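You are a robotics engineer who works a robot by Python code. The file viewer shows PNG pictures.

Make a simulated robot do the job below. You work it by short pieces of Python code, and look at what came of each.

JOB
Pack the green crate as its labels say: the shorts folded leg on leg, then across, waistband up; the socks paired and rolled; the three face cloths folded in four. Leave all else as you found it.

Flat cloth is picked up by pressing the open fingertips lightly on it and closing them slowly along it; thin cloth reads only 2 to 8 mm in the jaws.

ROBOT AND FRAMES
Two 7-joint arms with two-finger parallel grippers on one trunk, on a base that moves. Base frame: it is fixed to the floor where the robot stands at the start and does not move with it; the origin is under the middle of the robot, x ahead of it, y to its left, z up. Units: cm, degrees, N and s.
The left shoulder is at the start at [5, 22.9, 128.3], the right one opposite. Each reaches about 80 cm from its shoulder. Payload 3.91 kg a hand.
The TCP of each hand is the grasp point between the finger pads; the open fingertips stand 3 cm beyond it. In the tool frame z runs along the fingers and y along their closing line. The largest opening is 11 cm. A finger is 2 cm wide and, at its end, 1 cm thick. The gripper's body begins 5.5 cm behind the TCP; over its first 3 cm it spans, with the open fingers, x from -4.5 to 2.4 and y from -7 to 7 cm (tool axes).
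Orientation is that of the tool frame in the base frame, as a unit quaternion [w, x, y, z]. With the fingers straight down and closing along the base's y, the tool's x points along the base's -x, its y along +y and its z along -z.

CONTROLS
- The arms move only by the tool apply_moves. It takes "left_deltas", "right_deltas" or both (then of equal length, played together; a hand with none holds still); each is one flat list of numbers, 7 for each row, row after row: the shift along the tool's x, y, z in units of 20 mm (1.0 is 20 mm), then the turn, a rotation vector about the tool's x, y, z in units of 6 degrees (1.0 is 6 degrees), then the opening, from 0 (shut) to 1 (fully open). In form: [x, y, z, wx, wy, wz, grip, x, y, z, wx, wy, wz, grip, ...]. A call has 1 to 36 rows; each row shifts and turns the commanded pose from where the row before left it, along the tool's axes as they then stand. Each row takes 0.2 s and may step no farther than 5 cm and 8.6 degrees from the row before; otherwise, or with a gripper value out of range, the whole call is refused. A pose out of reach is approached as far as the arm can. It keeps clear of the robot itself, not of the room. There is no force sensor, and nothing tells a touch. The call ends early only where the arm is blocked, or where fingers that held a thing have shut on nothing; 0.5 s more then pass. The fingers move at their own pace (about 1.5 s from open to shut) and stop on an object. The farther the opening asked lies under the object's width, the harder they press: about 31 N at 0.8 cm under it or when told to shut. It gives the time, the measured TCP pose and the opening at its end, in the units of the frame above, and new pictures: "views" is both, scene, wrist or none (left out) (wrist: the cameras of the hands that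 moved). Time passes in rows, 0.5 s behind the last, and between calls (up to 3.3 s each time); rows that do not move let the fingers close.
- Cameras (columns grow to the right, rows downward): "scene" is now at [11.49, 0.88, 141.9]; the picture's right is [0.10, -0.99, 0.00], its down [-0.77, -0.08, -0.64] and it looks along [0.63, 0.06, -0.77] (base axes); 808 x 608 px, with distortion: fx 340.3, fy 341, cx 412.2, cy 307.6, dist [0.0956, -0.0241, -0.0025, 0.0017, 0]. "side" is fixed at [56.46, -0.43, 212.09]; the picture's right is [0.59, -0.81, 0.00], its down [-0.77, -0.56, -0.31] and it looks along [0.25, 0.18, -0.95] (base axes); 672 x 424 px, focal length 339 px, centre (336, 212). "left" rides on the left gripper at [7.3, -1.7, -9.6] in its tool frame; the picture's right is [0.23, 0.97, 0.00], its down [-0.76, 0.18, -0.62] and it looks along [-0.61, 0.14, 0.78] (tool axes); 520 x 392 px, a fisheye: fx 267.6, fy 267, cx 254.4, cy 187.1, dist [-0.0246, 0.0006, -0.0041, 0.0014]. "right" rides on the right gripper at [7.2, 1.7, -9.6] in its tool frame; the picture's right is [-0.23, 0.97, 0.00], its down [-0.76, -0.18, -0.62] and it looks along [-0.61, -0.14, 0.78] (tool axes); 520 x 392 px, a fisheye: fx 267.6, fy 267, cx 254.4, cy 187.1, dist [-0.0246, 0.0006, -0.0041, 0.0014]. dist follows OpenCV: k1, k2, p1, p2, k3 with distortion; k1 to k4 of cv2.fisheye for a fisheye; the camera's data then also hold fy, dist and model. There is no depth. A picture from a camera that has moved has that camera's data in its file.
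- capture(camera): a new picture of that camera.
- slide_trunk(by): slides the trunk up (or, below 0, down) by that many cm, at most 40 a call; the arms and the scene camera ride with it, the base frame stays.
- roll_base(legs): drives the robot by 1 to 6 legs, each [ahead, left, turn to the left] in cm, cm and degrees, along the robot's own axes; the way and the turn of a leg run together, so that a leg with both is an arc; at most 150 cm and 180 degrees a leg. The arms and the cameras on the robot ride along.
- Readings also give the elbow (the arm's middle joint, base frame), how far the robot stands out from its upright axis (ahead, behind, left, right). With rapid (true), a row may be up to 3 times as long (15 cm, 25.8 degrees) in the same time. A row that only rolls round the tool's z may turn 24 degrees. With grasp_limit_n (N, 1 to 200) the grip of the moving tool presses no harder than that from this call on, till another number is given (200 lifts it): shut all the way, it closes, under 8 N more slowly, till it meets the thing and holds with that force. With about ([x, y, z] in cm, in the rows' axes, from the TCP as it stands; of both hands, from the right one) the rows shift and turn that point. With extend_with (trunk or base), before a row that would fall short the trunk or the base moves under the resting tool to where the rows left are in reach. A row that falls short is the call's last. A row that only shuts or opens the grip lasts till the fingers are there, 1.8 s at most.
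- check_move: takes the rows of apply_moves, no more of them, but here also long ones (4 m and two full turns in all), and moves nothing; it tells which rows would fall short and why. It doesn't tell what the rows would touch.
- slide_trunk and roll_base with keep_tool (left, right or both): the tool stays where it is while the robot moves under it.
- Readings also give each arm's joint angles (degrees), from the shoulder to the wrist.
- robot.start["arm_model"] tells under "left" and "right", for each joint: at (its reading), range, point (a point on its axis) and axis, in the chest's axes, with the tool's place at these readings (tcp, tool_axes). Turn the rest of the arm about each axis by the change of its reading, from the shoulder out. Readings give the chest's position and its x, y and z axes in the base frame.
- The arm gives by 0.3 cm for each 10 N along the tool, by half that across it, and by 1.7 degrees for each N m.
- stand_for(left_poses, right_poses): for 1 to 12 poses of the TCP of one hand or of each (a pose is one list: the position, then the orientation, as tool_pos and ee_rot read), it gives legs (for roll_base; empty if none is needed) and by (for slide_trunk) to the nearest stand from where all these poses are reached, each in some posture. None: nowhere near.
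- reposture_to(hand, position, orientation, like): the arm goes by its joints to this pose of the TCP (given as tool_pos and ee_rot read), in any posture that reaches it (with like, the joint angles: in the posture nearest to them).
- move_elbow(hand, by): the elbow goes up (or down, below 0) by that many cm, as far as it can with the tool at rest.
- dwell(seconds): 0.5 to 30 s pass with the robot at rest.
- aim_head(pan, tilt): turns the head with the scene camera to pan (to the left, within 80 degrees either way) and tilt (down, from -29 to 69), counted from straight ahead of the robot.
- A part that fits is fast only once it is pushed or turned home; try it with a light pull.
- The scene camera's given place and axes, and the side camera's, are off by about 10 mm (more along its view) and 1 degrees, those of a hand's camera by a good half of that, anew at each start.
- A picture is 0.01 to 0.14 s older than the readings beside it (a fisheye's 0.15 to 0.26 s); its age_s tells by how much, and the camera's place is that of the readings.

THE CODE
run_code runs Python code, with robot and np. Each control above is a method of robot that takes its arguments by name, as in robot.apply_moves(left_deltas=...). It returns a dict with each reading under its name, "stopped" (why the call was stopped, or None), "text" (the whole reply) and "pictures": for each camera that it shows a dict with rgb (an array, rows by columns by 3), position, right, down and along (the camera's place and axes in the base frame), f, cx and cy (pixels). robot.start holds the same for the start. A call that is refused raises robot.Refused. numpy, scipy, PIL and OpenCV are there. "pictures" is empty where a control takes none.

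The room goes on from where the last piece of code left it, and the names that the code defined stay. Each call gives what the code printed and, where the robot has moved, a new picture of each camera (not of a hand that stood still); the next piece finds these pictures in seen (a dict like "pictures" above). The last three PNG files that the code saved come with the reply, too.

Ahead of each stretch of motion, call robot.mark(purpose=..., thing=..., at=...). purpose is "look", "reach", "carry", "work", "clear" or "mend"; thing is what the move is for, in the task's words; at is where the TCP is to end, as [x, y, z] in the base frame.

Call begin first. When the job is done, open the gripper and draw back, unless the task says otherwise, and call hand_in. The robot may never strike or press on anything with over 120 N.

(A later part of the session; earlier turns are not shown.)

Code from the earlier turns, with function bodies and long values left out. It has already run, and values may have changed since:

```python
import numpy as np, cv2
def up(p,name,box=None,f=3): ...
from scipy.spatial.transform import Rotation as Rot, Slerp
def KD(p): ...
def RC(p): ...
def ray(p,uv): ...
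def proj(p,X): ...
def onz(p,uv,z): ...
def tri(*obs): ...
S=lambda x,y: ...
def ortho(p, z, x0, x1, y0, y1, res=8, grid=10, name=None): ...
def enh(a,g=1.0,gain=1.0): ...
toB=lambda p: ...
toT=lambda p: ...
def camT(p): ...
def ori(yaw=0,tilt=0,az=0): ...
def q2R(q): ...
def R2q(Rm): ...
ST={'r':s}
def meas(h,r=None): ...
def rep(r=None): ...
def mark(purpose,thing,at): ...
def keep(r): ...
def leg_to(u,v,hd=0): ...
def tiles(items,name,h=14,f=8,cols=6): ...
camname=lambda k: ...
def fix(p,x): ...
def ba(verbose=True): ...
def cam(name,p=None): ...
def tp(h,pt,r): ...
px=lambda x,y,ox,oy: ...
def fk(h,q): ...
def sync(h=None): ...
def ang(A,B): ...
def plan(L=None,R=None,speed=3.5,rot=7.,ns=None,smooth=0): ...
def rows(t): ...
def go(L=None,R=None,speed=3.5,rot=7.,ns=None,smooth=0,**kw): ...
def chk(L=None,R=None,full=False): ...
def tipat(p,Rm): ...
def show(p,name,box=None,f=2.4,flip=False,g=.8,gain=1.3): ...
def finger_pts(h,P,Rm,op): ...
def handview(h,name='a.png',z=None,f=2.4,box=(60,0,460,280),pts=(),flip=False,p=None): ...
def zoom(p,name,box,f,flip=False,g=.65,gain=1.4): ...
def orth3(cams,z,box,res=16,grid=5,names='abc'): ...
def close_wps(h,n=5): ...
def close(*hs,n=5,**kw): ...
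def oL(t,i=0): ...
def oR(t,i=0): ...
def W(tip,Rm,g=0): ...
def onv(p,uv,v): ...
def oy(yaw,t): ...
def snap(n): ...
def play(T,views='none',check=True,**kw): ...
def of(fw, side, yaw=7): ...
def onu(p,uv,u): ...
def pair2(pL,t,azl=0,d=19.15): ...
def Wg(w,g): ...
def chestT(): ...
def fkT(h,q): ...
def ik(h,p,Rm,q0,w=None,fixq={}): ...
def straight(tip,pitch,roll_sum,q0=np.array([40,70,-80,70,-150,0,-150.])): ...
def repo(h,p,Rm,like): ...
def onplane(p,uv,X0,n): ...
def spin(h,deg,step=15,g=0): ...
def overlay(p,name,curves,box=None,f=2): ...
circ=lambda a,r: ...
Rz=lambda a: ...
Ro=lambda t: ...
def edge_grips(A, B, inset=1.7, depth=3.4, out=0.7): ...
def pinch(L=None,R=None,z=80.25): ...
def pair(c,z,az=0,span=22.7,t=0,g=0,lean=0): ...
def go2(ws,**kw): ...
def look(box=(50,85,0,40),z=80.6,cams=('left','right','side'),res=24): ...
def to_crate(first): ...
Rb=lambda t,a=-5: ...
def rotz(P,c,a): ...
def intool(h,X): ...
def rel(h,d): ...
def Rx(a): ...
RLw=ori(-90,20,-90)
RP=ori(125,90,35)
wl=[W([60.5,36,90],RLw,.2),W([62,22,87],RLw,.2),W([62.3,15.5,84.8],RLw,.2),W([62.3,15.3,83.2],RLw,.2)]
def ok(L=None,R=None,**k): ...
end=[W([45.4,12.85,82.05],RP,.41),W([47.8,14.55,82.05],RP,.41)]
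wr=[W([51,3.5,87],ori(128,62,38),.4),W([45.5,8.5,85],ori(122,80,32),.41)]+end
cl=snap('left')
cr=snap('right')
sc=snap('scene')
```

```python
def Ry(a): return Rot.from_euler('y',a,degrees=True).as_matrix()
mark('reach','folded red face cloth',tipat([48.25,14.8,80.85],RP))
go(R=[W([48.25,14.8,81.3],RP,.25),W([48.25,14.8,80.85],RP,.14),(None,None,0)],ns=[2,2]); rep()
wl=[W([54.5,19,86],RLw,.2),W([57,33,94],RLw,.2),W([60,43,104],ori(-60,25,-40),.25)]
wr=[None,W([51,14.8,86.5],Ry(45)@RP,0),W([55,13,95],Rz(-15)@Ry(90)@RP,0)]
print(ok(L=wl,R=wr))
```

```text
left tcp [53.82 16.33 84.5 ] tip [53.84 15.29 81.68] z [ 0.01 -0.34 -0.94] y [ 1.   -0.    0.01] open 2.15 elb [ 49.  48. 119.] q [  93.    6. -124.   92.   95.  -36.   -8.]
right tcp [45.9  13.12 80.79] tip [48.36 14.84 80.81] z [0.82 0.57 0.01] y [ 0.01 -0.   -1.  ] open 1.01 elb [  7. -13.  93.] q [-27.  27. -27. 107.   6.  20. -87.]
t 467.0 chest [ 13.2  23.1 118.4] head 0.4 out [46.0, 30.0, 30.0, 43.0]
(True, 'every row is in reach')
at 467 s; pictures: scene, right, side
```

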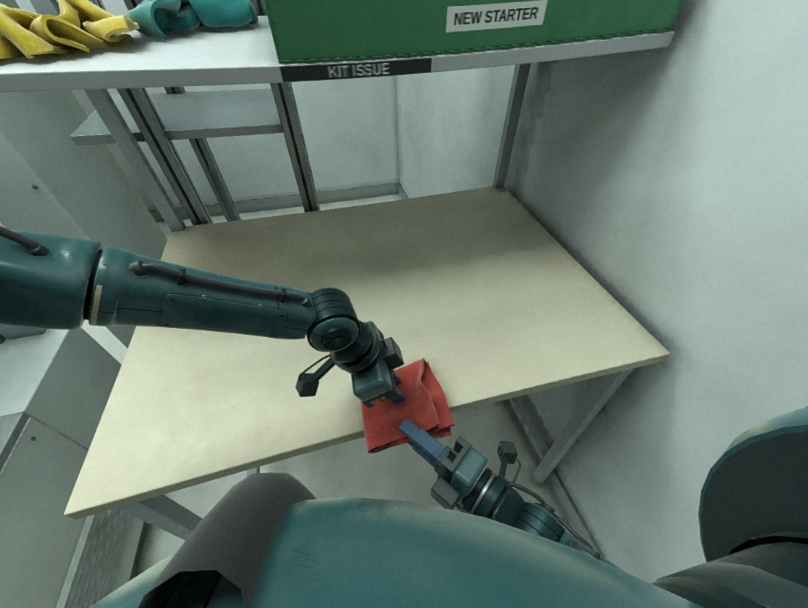

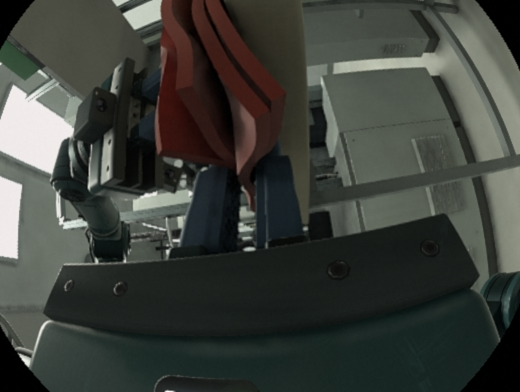

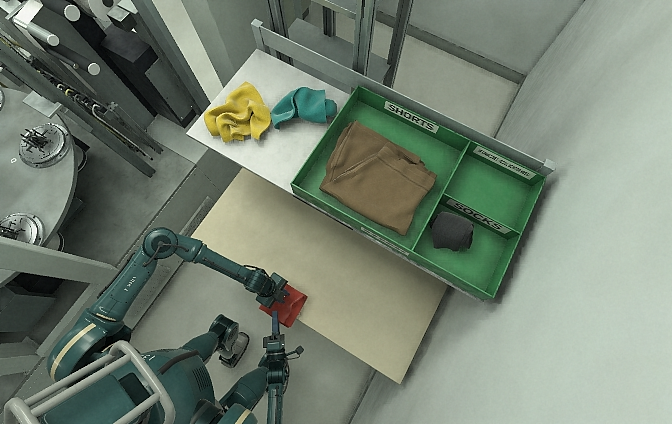

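```python
RC=Rz(-20)@ori(0,38,0); RLc=Rz(-20)@ori(-90,35,0)
wl=[W([54.5,19,86],RLw,.2),W([57,33,94],RLw,.2),W([60,42,104],ori(-95,20,-50),.25),W([63,46,118],RLc,.3),W([66,46,130],RLc,.3)]
wr=[None,W([51,14.8,86.5],Ry(45)@RP,0),W([55,13,95],Rz(-15)@Ry(90)@RP,0),W([60,8,114],ori(25,36,25),0),W([63,2,132],RC,0)]
print(ok(L=wl,R=wr))
mark('carry','folded red face cloth',tipat([63,2,132],RC))
go(L=wl,R=wr,speed=3.2,rot=6.5,smooth=1); rep()
cr=snap('right'); sc=snap('scene'); show(cr,'a.png',(0,0,520,392),2.2)
```

```text
(True, 'every row is in reach')
left tcp [ 64.38  46.56 132.4 ] tip [ 66.    45.97 129.95] z [ 0.54 -0.2  -0.82] y [ 0.77 -0.28  0.57] open 3.36 elb [ 33.  67. 136.] q [ 142.   47. -108.   88.  112.  -79.  -69.]
right tcp [ 61.13   2.77 134.37] tip [ 62.88   2.13 132.02] z [ 0.58 -0.21 -0.78] y [ 0.34  0.94 -0.  ] open 0.96 elb [ 39. -17. 135.] q [ 128.   37.  -81.   93.   84. -110.   71.]
t 474.0 chest [ 13.2  23.1 118.4] head 0.4 out [56.0, 30.0, 51.0, 46.0]
Traceback (most recent call last):
  File "code160", line 7, in <module>
    cr=snap('right'); sc=snap('scene'); show(cr,'a.png',(0,0,520,392),2.2)
  File "code46", line 2, in snap
    def snap(n): return cam(n,robot.capture(camera=n)['pictures'][n])
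                        ~~~^^^^^^^^^^^^^^^^^^^^^^^^^^^^^^^^^^^^^^^^^^
  File "code9", line 47, in cam
    def cam(name,p=None): return fix(camT(p or seen[name]),CAL[name])
                                 ~~~^^^^^^^^^^^^^^^^^^^^^^^^^^^^^^^^^
  File "code9", line 10, in fix
    q=dict(p); Rc=RC(p); q['position']=p['position']+Rc@x[:3]; Rn=Rc@Rot.from_rotvec(np.radians(x[3:6])).as_matrix()
                  ~~^^^
TypeError: 'numpy.ndarray' object is not callable
at 474 s; pictures: scene, right, left, side
```

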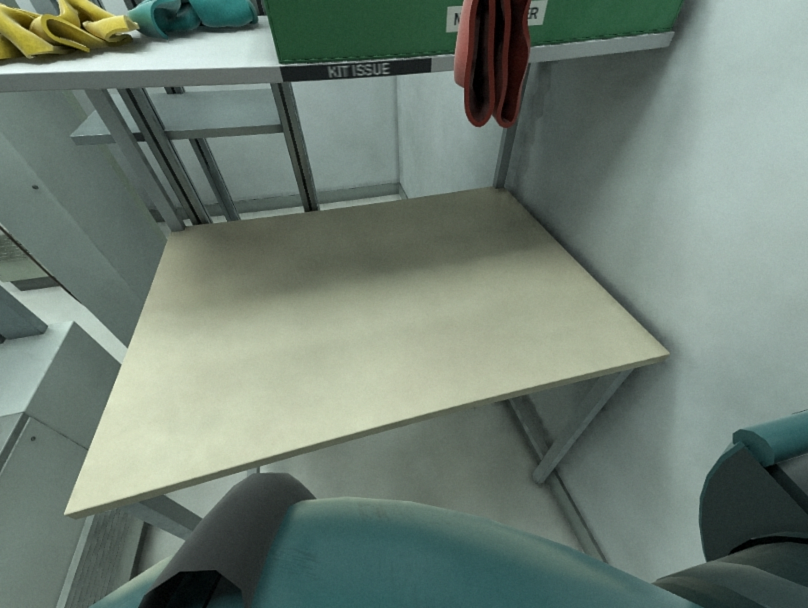

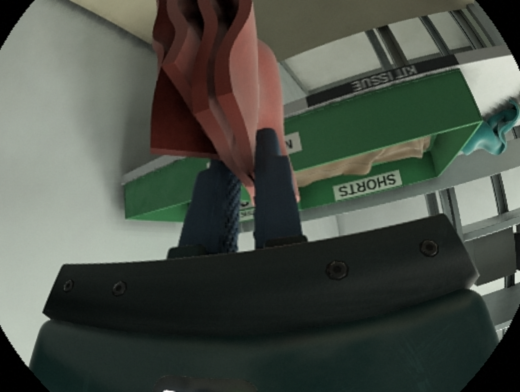

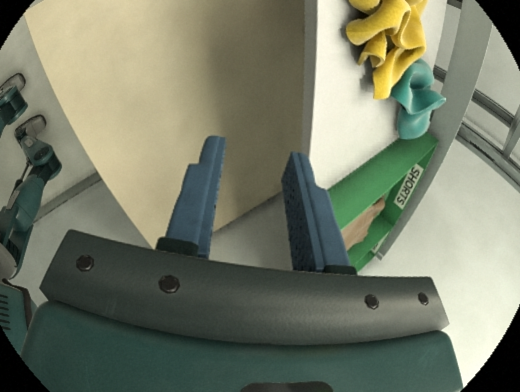

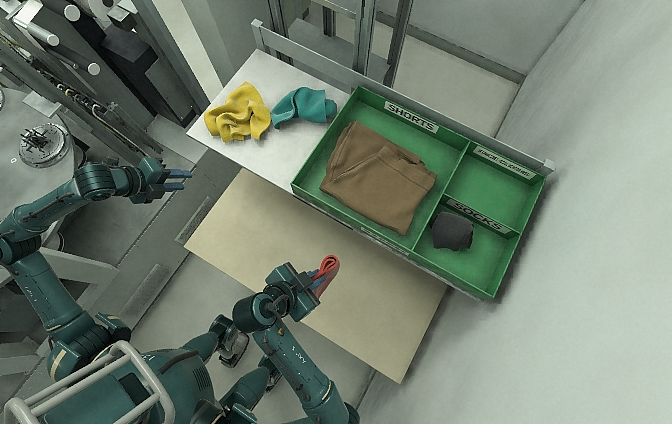

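```python
RCARRY=RC
def RC(p): return np.column_stack([p['right'],p['down'],p['along']])
cr=snap('right'); sc=snap('scene'); sd=snap('side')
P,Rm_=meas('right'); print(proj(sd,P+3*Rm_[:,2]), proj(cr,P+3*Rm_[:,2]))
show(sd,'a.png',(260,220,380,330),8); show(sc,'b.png',(400,0,600,160),5)
```

```text
[[318.75 276.68]] [[249.25 147.52]]
at 476 s; pictures: a.png, b.png
```

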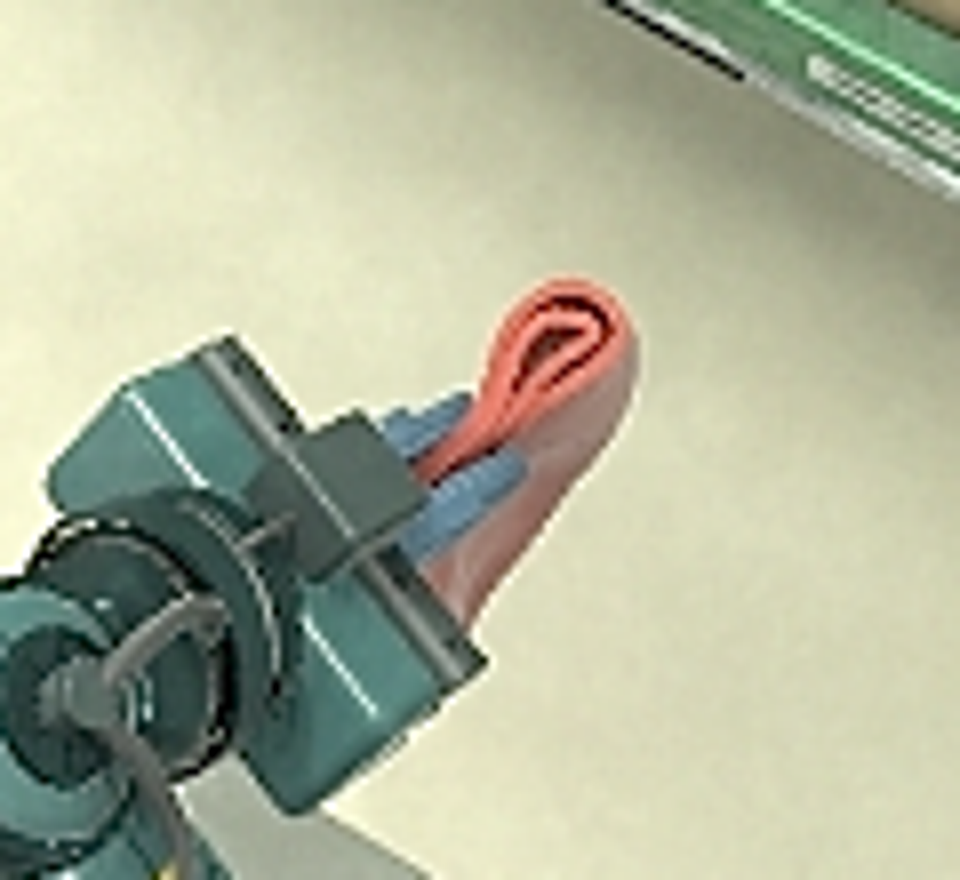

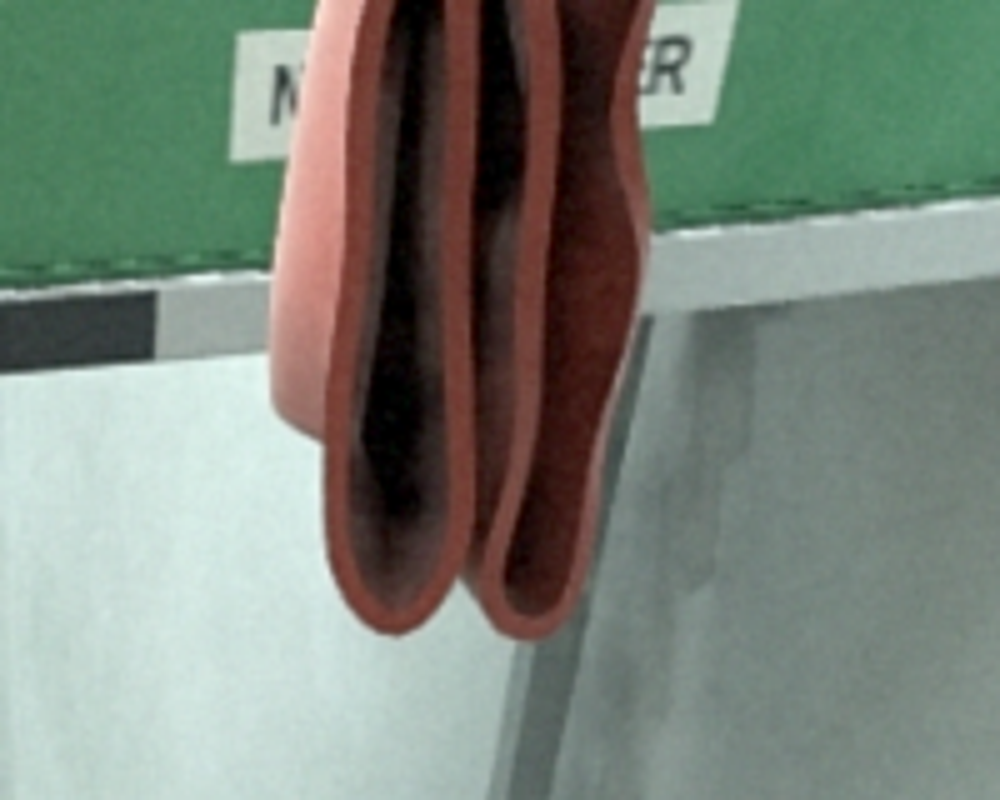

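```python
mark('carry','folded red face cloth to the FACE CLOTHS bay',[81,12,144])
keep(robot.slide_trunk(by=10)); sync(); rep()
leg=leg_to(28.5,11,24); print(leg)
r=keep(robot.roll_base(legs=[leg])); sync(); print(r['text'][:300]); rep()
```

```text
left tcp [ 64.43  46.57 142.24] tip [ 66.05  45.99 139.78] z [ 0.54 -0.2  -0.82] y [ 0.77 -0.28  0.57] open 3.36 elb [ 33.  67. 146.] q [ 142.   47. -108.   88.  112.  -79.  -69.]
right tcp [ 61.24   2.74 144.19] tip [ 62.99   2.11 141.84] z [ 0.58 -0.21 -0.78] y [ 0.34  0.94 -0.  ] open 0.96 elb [ 39. -17. 144.] q [ 128.   37.  -81.   93.   84. -110.   70.]
t 477.4 chest [ 13.2  23.1 128.3] head 0.4 out [56.0, 30.0, 51.0, 46.0]
[12.44920971831265, -15.157615306379714, 23.6]
clock: 483.8
left_tool_pos: [60.49, 58.61, 142.33]
left_ee_rot: [0.199, 0.63, 0.716, 0.226]
left_opening: 3.36
left_joint angles: [141.5, 46.6, -107.9, 87.4, 111.7, -79.0, -69.4]
left_elbow: [22.68, 62.5, 145.6]
right_tool_pos: [77.62, 18.1, 144.29]
right_ee_rot: [0.327, -0.059, 0.943, 0.02]
right_o
STOPPED stopped in leg 1: the robot was blocked (the scanner: something stands in the base's way); the commanded pose is now the measured one
left tcp [ 65.92  52.43 142.33] tip [ 67.64  52.48 139.87] z [ 0.57  0.02 -0.82] y [0.82 0.02 0.57] open 3.36 elb [ 29.  60. 146.] q [ 142.   47. -108.   87.  112.  -79.  -69.]
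right tcp [ 79.02  10.44 144.29] tip [ 80.87  10.49 141.93] z [ 0.62  0.02 -0.79] y [-0.03  1.   -0.  ] open 0.99 elb [ 65. -16. 144.] q [ 128.   37.  -81.   93.   84. -110.   71.]
t 483.8 chest [ 26.9  11.7 128.2] head 22.0 out [56.0, 30.0, 51.0, 46.0]
at 484 s; pictures: scene, right, left, side
```

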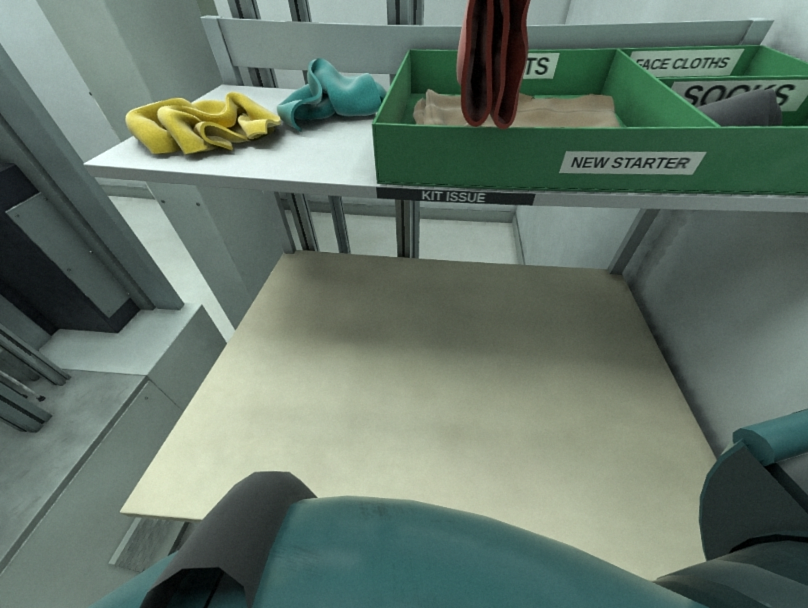

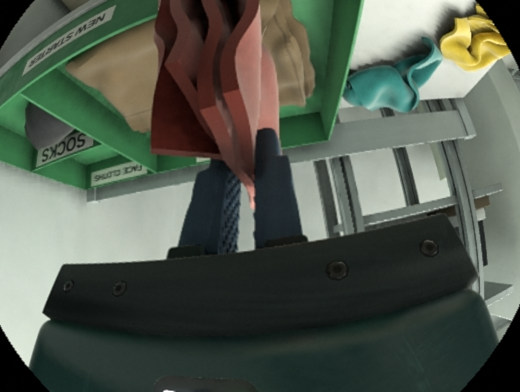

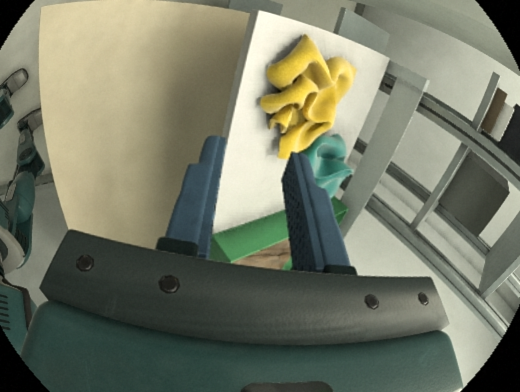

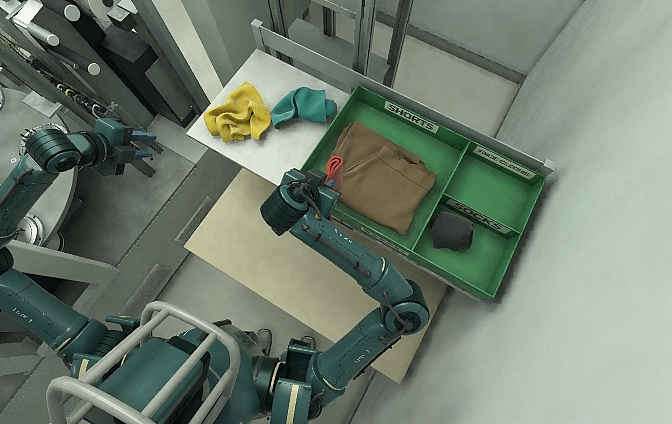

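```python
def bay(t,s): return Rx(-s)@ori(0,t,0)
wr=[W([95,-2,141.5],bay(42,0)),W([104.5,-14,140.5],bay(44,3)),W([106.3,-22,138],bay(43,12)),W([107,-27.3,134.8],bay(40,22)),W([107.2,-29.3,133],bay(38,26))]
print(ok(R=wr))
q=np.array(ST['r']['right_joint angles'])
for w in wr:
    s=ik('right',w[0],w[1],q); print(s); q=s[0]
```

```text
(True, 'every row is in reach')
(array([124.,  49., -86.,  77.,  74., -96.,  44.]), np.float64(0.0), np.float64(0.0), array([ 65., -21., 141.]))
(array([122.,  49., -88.,  51.,  71., -83.,  18.]), np.float64(0.0), np.float64(0.0), array([ 65., -21., 140.]))
(array([121.,  51., -91.,  43.,  68., -79.,   4.]), np.float64(0.0), np.float64(0.0), array([ 65., -22., 139.]))
(array([119.,  53., -94.,  40.,  64., -76.,  -3.]), np.float64(0.0), np.float64(0.0), array([ 66., -23., 138.]))
(array([117.,  53., -96.,  38.,  62., -75.,  -5.]), np.float64(0.0), np.float64(0.0), array([ 66., -23., 137.]))
at 484 s; pictures: scene, side
```

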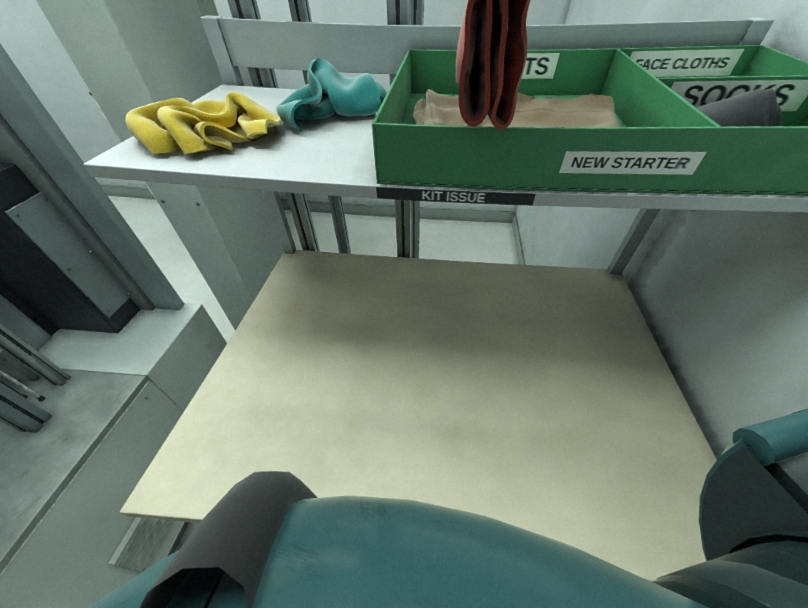

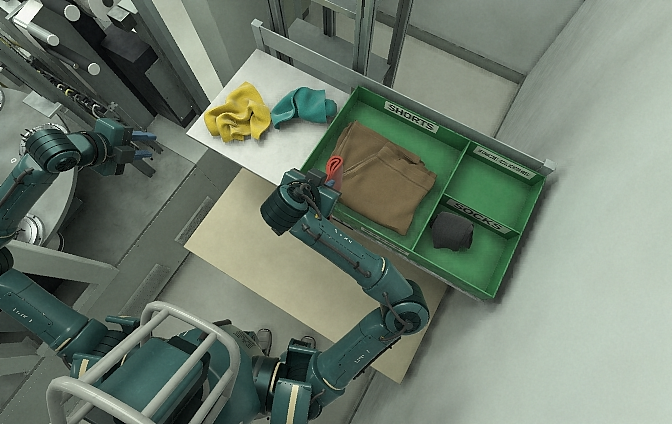

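```python
wr=[W([95,-2,141.5],bay(41,0)),W([104.5,-14,140.5],bay(42,3)),W([106.5,-22,138],bay(41,12)),W([107.2,-27.3,134.8],bay(38,22)),W([107.3,-29.3,133],bay(36,26))]
mark('carry','folded red face cloth into the FACE CLOTHS bay',tipat([107.3,-24.7,126.8],bay(35,22)))
go(R=wr,speed=[3.5,3.2,2.5,2,1.3],smooth=1); rep()
cr=snap('right'); sc=snap('scene'); sd=snap('side')
show(cr,'a.png',(0,0,520,392),2.2,flip=True); show(sd,'b.png',(400,120,580,300),6)
orth3([sd],123,(90,122,-42,-8),res=26,names='c')
```

```text
left tcp [ 65.93  52.42 142.34] tip [ 67.65  52.47 139.88] z [ 0.57  0.02 -0.82] y [0.82 0.02 0.57] open 3.36 elb [ 29.  60. 146.] q [ 142.   46. -108.   87.  112.  -79.  -70.]
right tcp [105.57 -28.22 135.23] tip [107.34 -29.27 133.05] z [ 0.59 -0.35 -0.73] y [ 0.    0.9  -0.43] open 0.99 elb [ 66. -21. 138.] q [117.  49. -97.  32.  64. -75.  -7.]
t 488.6 chest [ 26.9  11.7 128.2] head 22.0 out [61.0, 30.0, 51.0, 69.0]
at 489 s; pictures: scene, right, side, a.png, b.png, c.png
```

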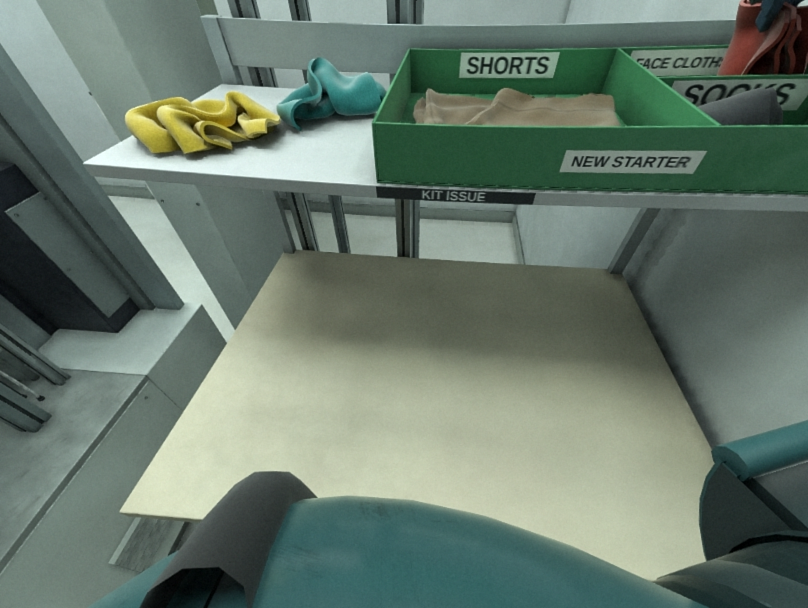

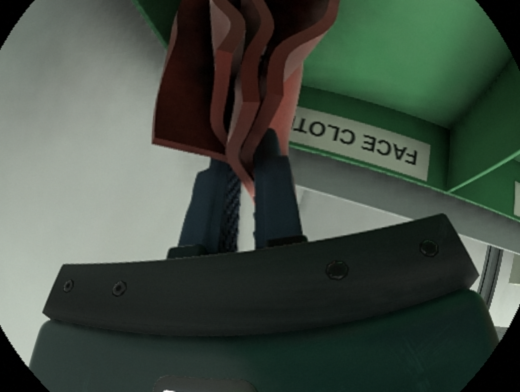

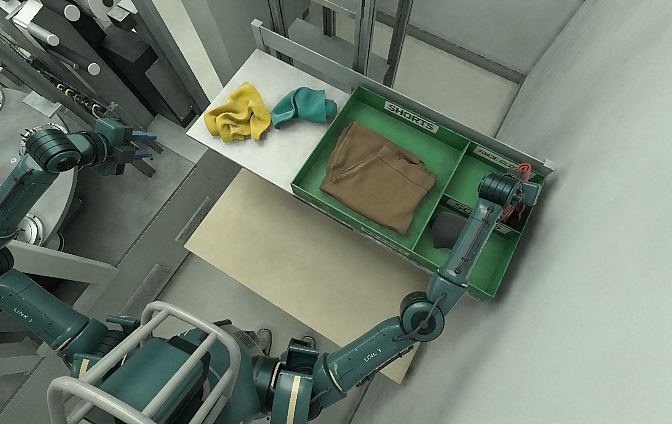

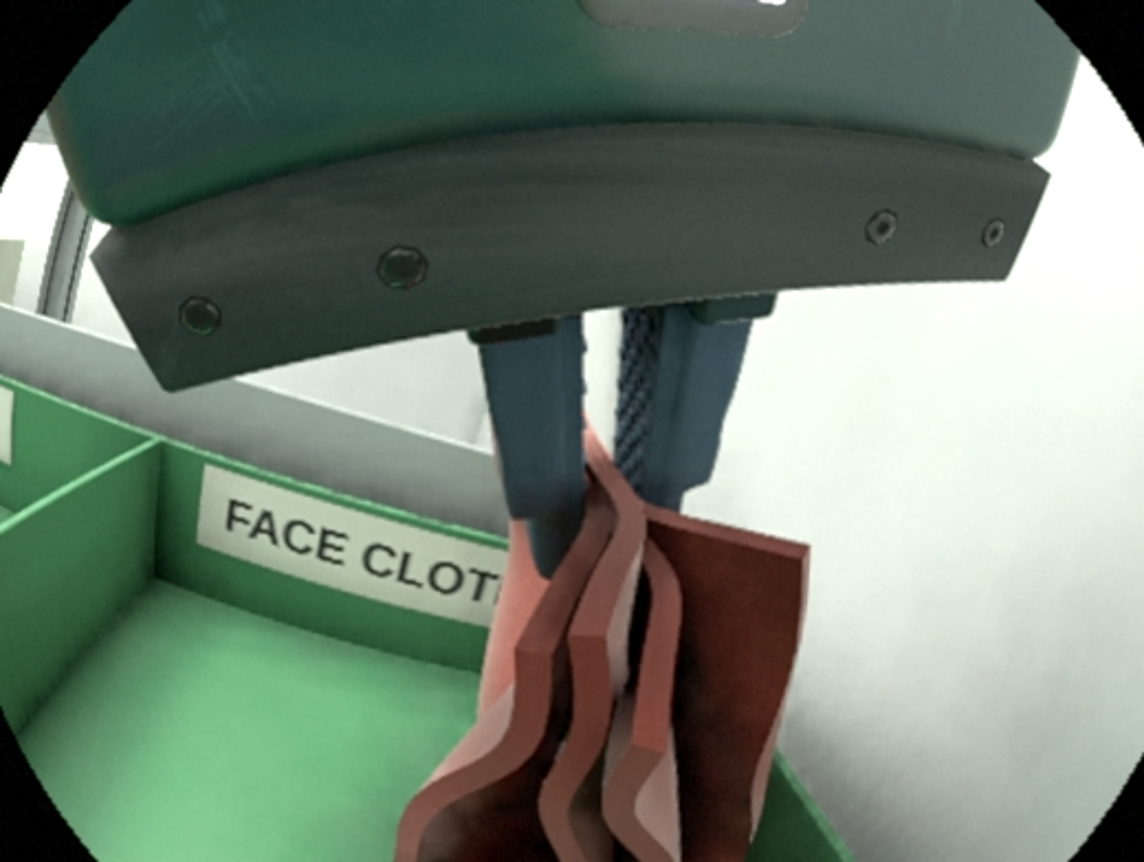

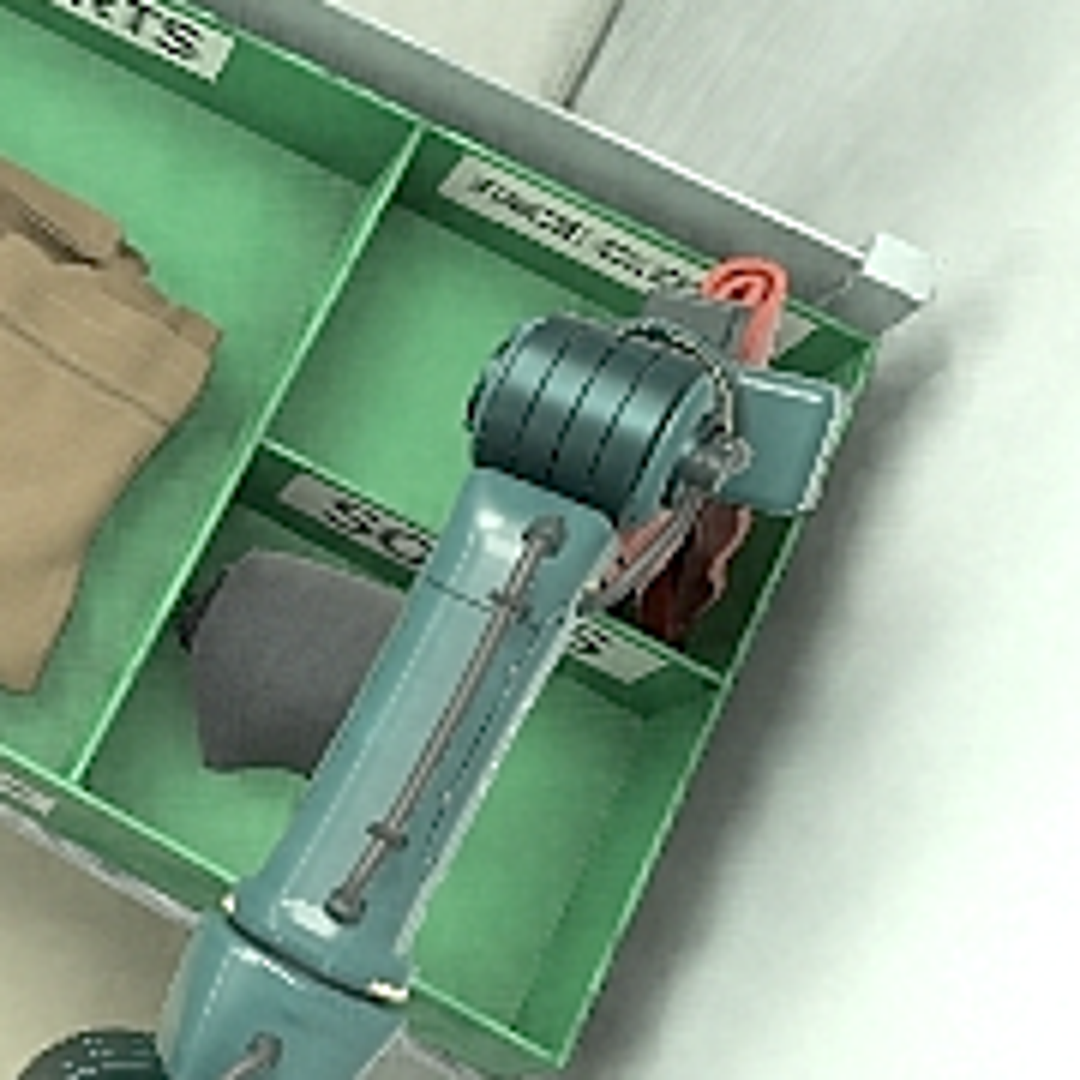

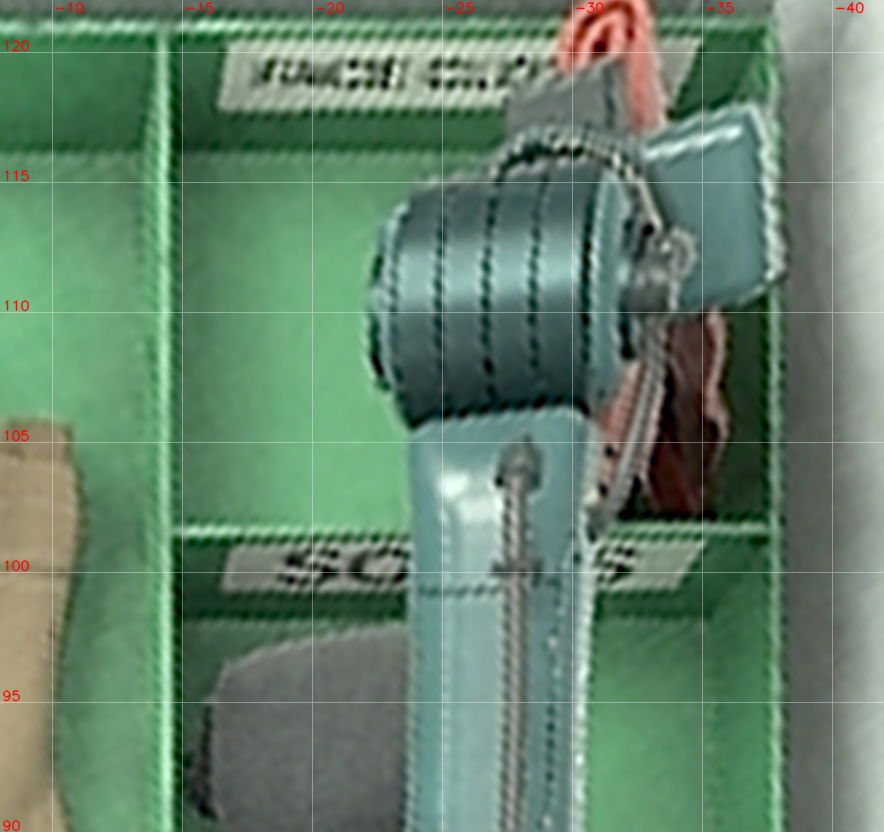

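```python
wr=[W([107.7,-29.2,131.8],bay(36,26)),W([107.9,-27.3,129.6],bay(35,25)),W([107.9,-24.7,127.2],bay(35,22))]
go(R=wr,speed=1.2); rep()
cr=snap('right'); sc=snap('scene'); sd=snap('side')
show(cr,'a.png',(0,0,520,392),2.2,flip=True); show(sd,'b.png',(400,120,580,300),6); show(sc,'c.png',(600,0,808,160),5)
```

```text
left tcp [ 65.92  52.42 142.34] tip [ 67.64  52.47 139.88] z [ 0.57  0.02 -0.82] y [0.82 0.02 0.57] open 3.36 elb [ 29.  60. 146.] q [ 142.   46. -108.   87.  112.  -79.  -70.]
right tcp [106.22 -23.78 129.56] tip [107.93 -24.72 127.29] z [ 0.57 -0.31 -0.76] y [ 0.    0.92 -0.38] open 0.99 elb [ 67. -22. 135.] q [111.  52. -96.  42.  65. -75.   4.]
t 491.4 chest [ 26.9  11.7 128.2] head 22.0 out [63.0, 30.0, 51.0, 65.0]
at 492 s; pictures: scene, right, side, a.png, b.png, c.png
```

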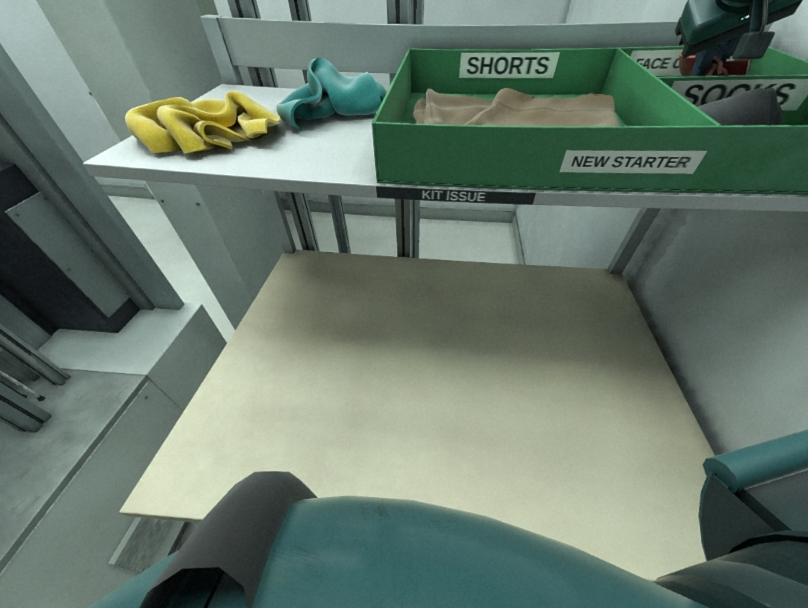

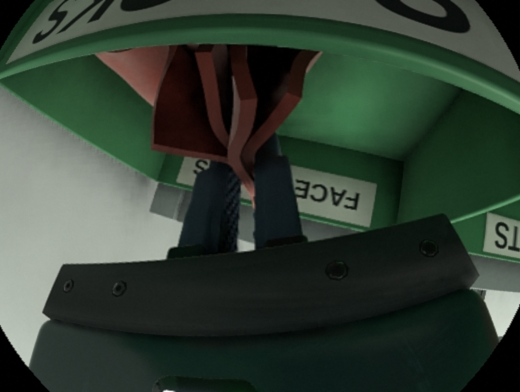

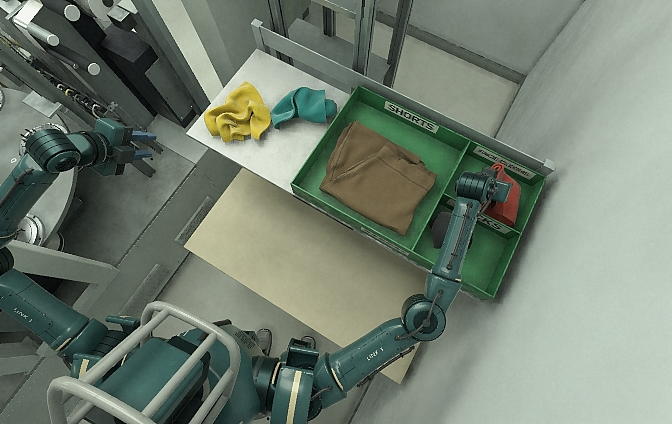

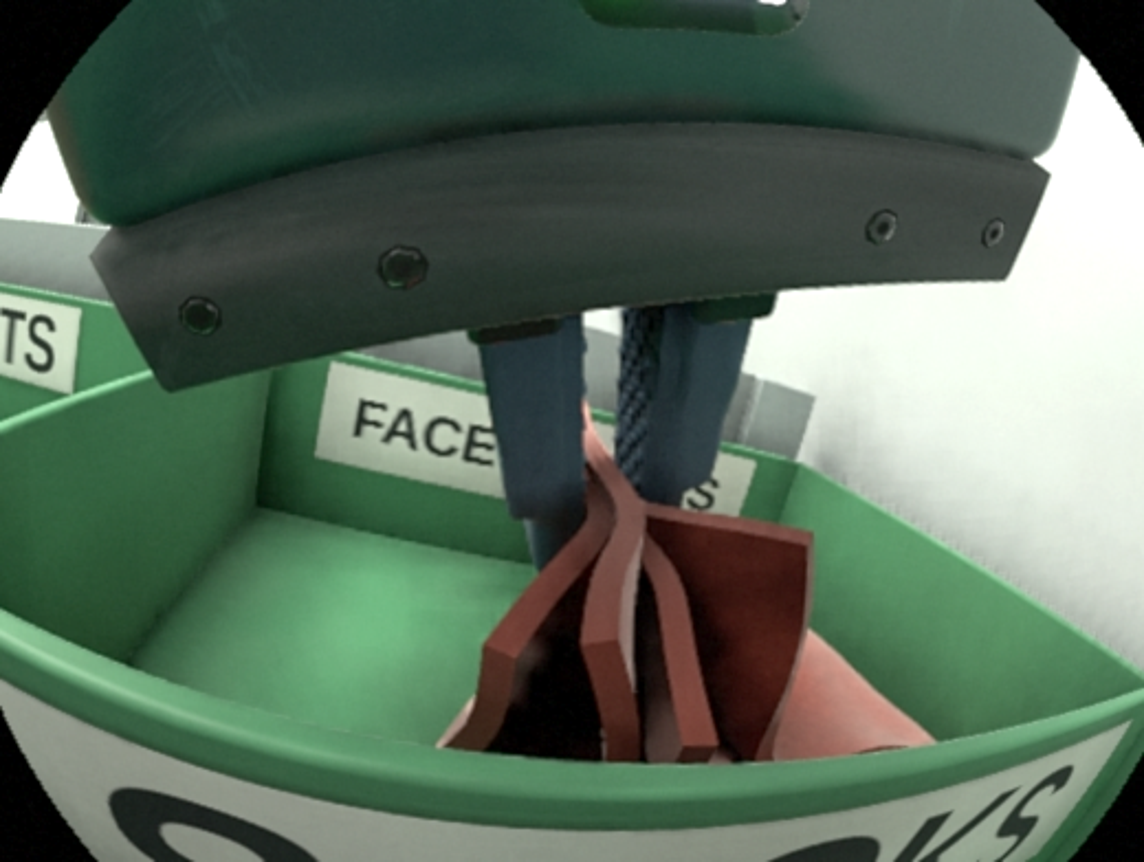

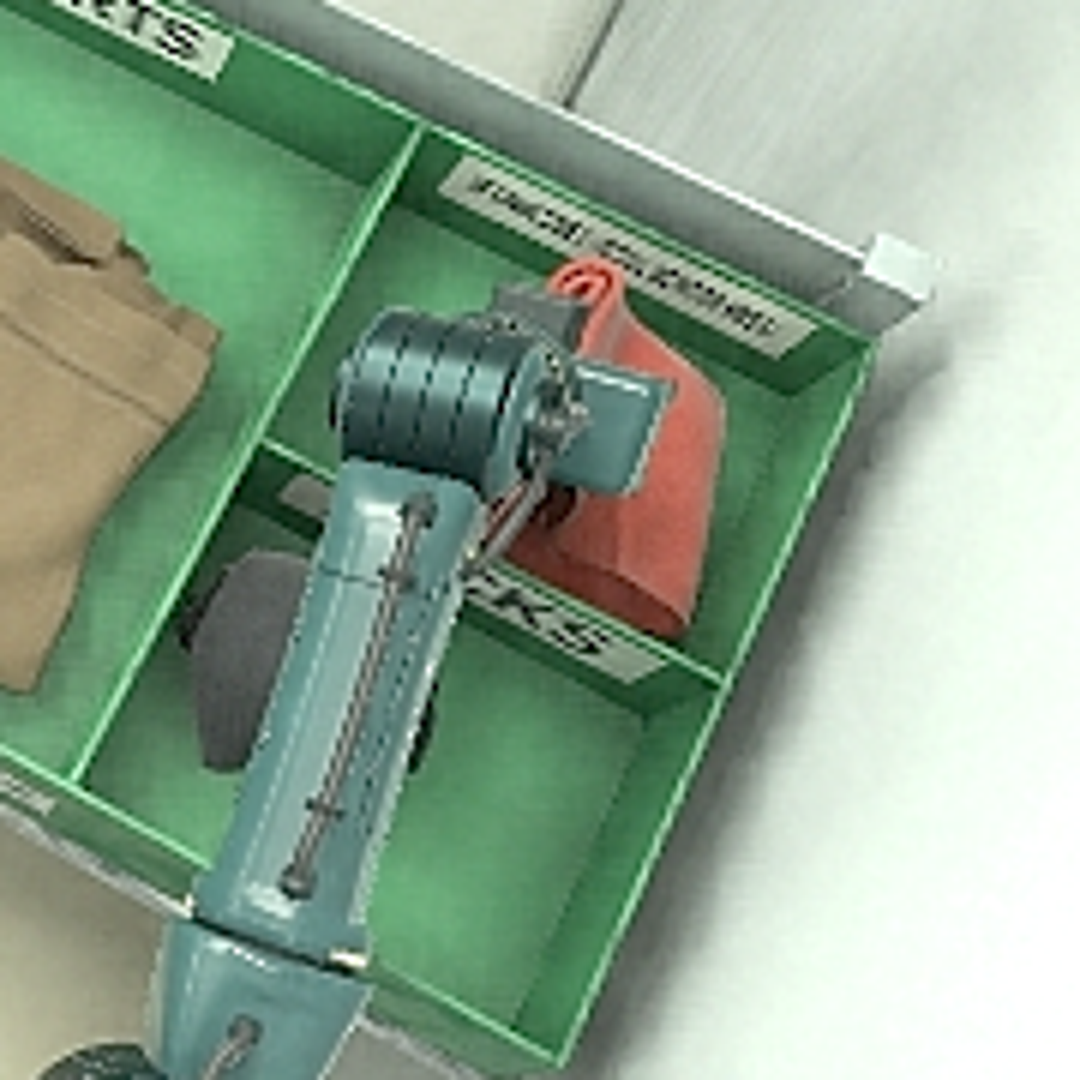

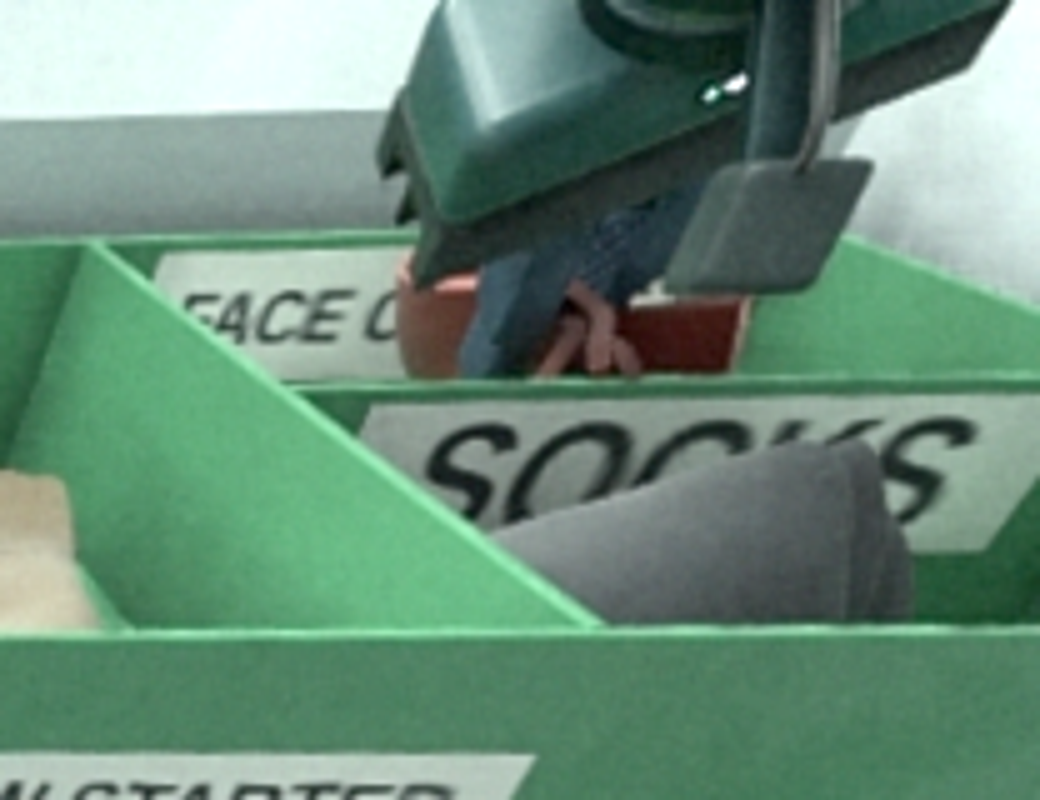

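```python
mark('clear','folded red face cloth',tipat([88,-8,141],bay(40,0)))
wr=[W([107.9,-24,127.2],bay(35,22),.3),W([107.3,-21,128.6],bay(35,21),.33),W([105,-17.5,132.5],bay(36,16),.35),W([97,-12,138],bay(38,8),.35),W([86,-8,141],bay(40,0),.35)]
go(R=wr,speed=[1,1.4,2,3.2,3.5],ns=[3]); rep()
cr=snap('right'); sc=snap('scene'); sd=snap('side')
show(cr,'a.png',(0,0,520,392),2.2,flip=True); show(sd,'b.png',(430,130,560,260),8)
orth3([sd],124.5,(90,122,-42,-8),res=26,names='c')
```

```text
left tcp [ 65.91  52.44 142.33] tip [ 67.63  52.49 139.87] z [ 0.57  0.02 -0.82] y [0.82 0.02 0.57] open 3.36 elb [ 29.  60. 146.] q [ 142.   47. -108.   88.  112.  -79.  -69.]
right tcp [ 84.07  -8.01 143.28] tip [ 86.01  -8.02 140.99] z [ 0.65 -0.   -0.76] y [-0.  1. -0.] open 3.94 elb [ 61. -28. 138.] q [ 129.   64.  -82.   98.   79. -106.   48.]
t 495.4 chest [ 26.9  11.8 128.3] head 22.0 out [56.0, 30.0, 51.0, 56.0]
at 495 s; pictures: scene, right, side, a.png, b.png, c.png
```

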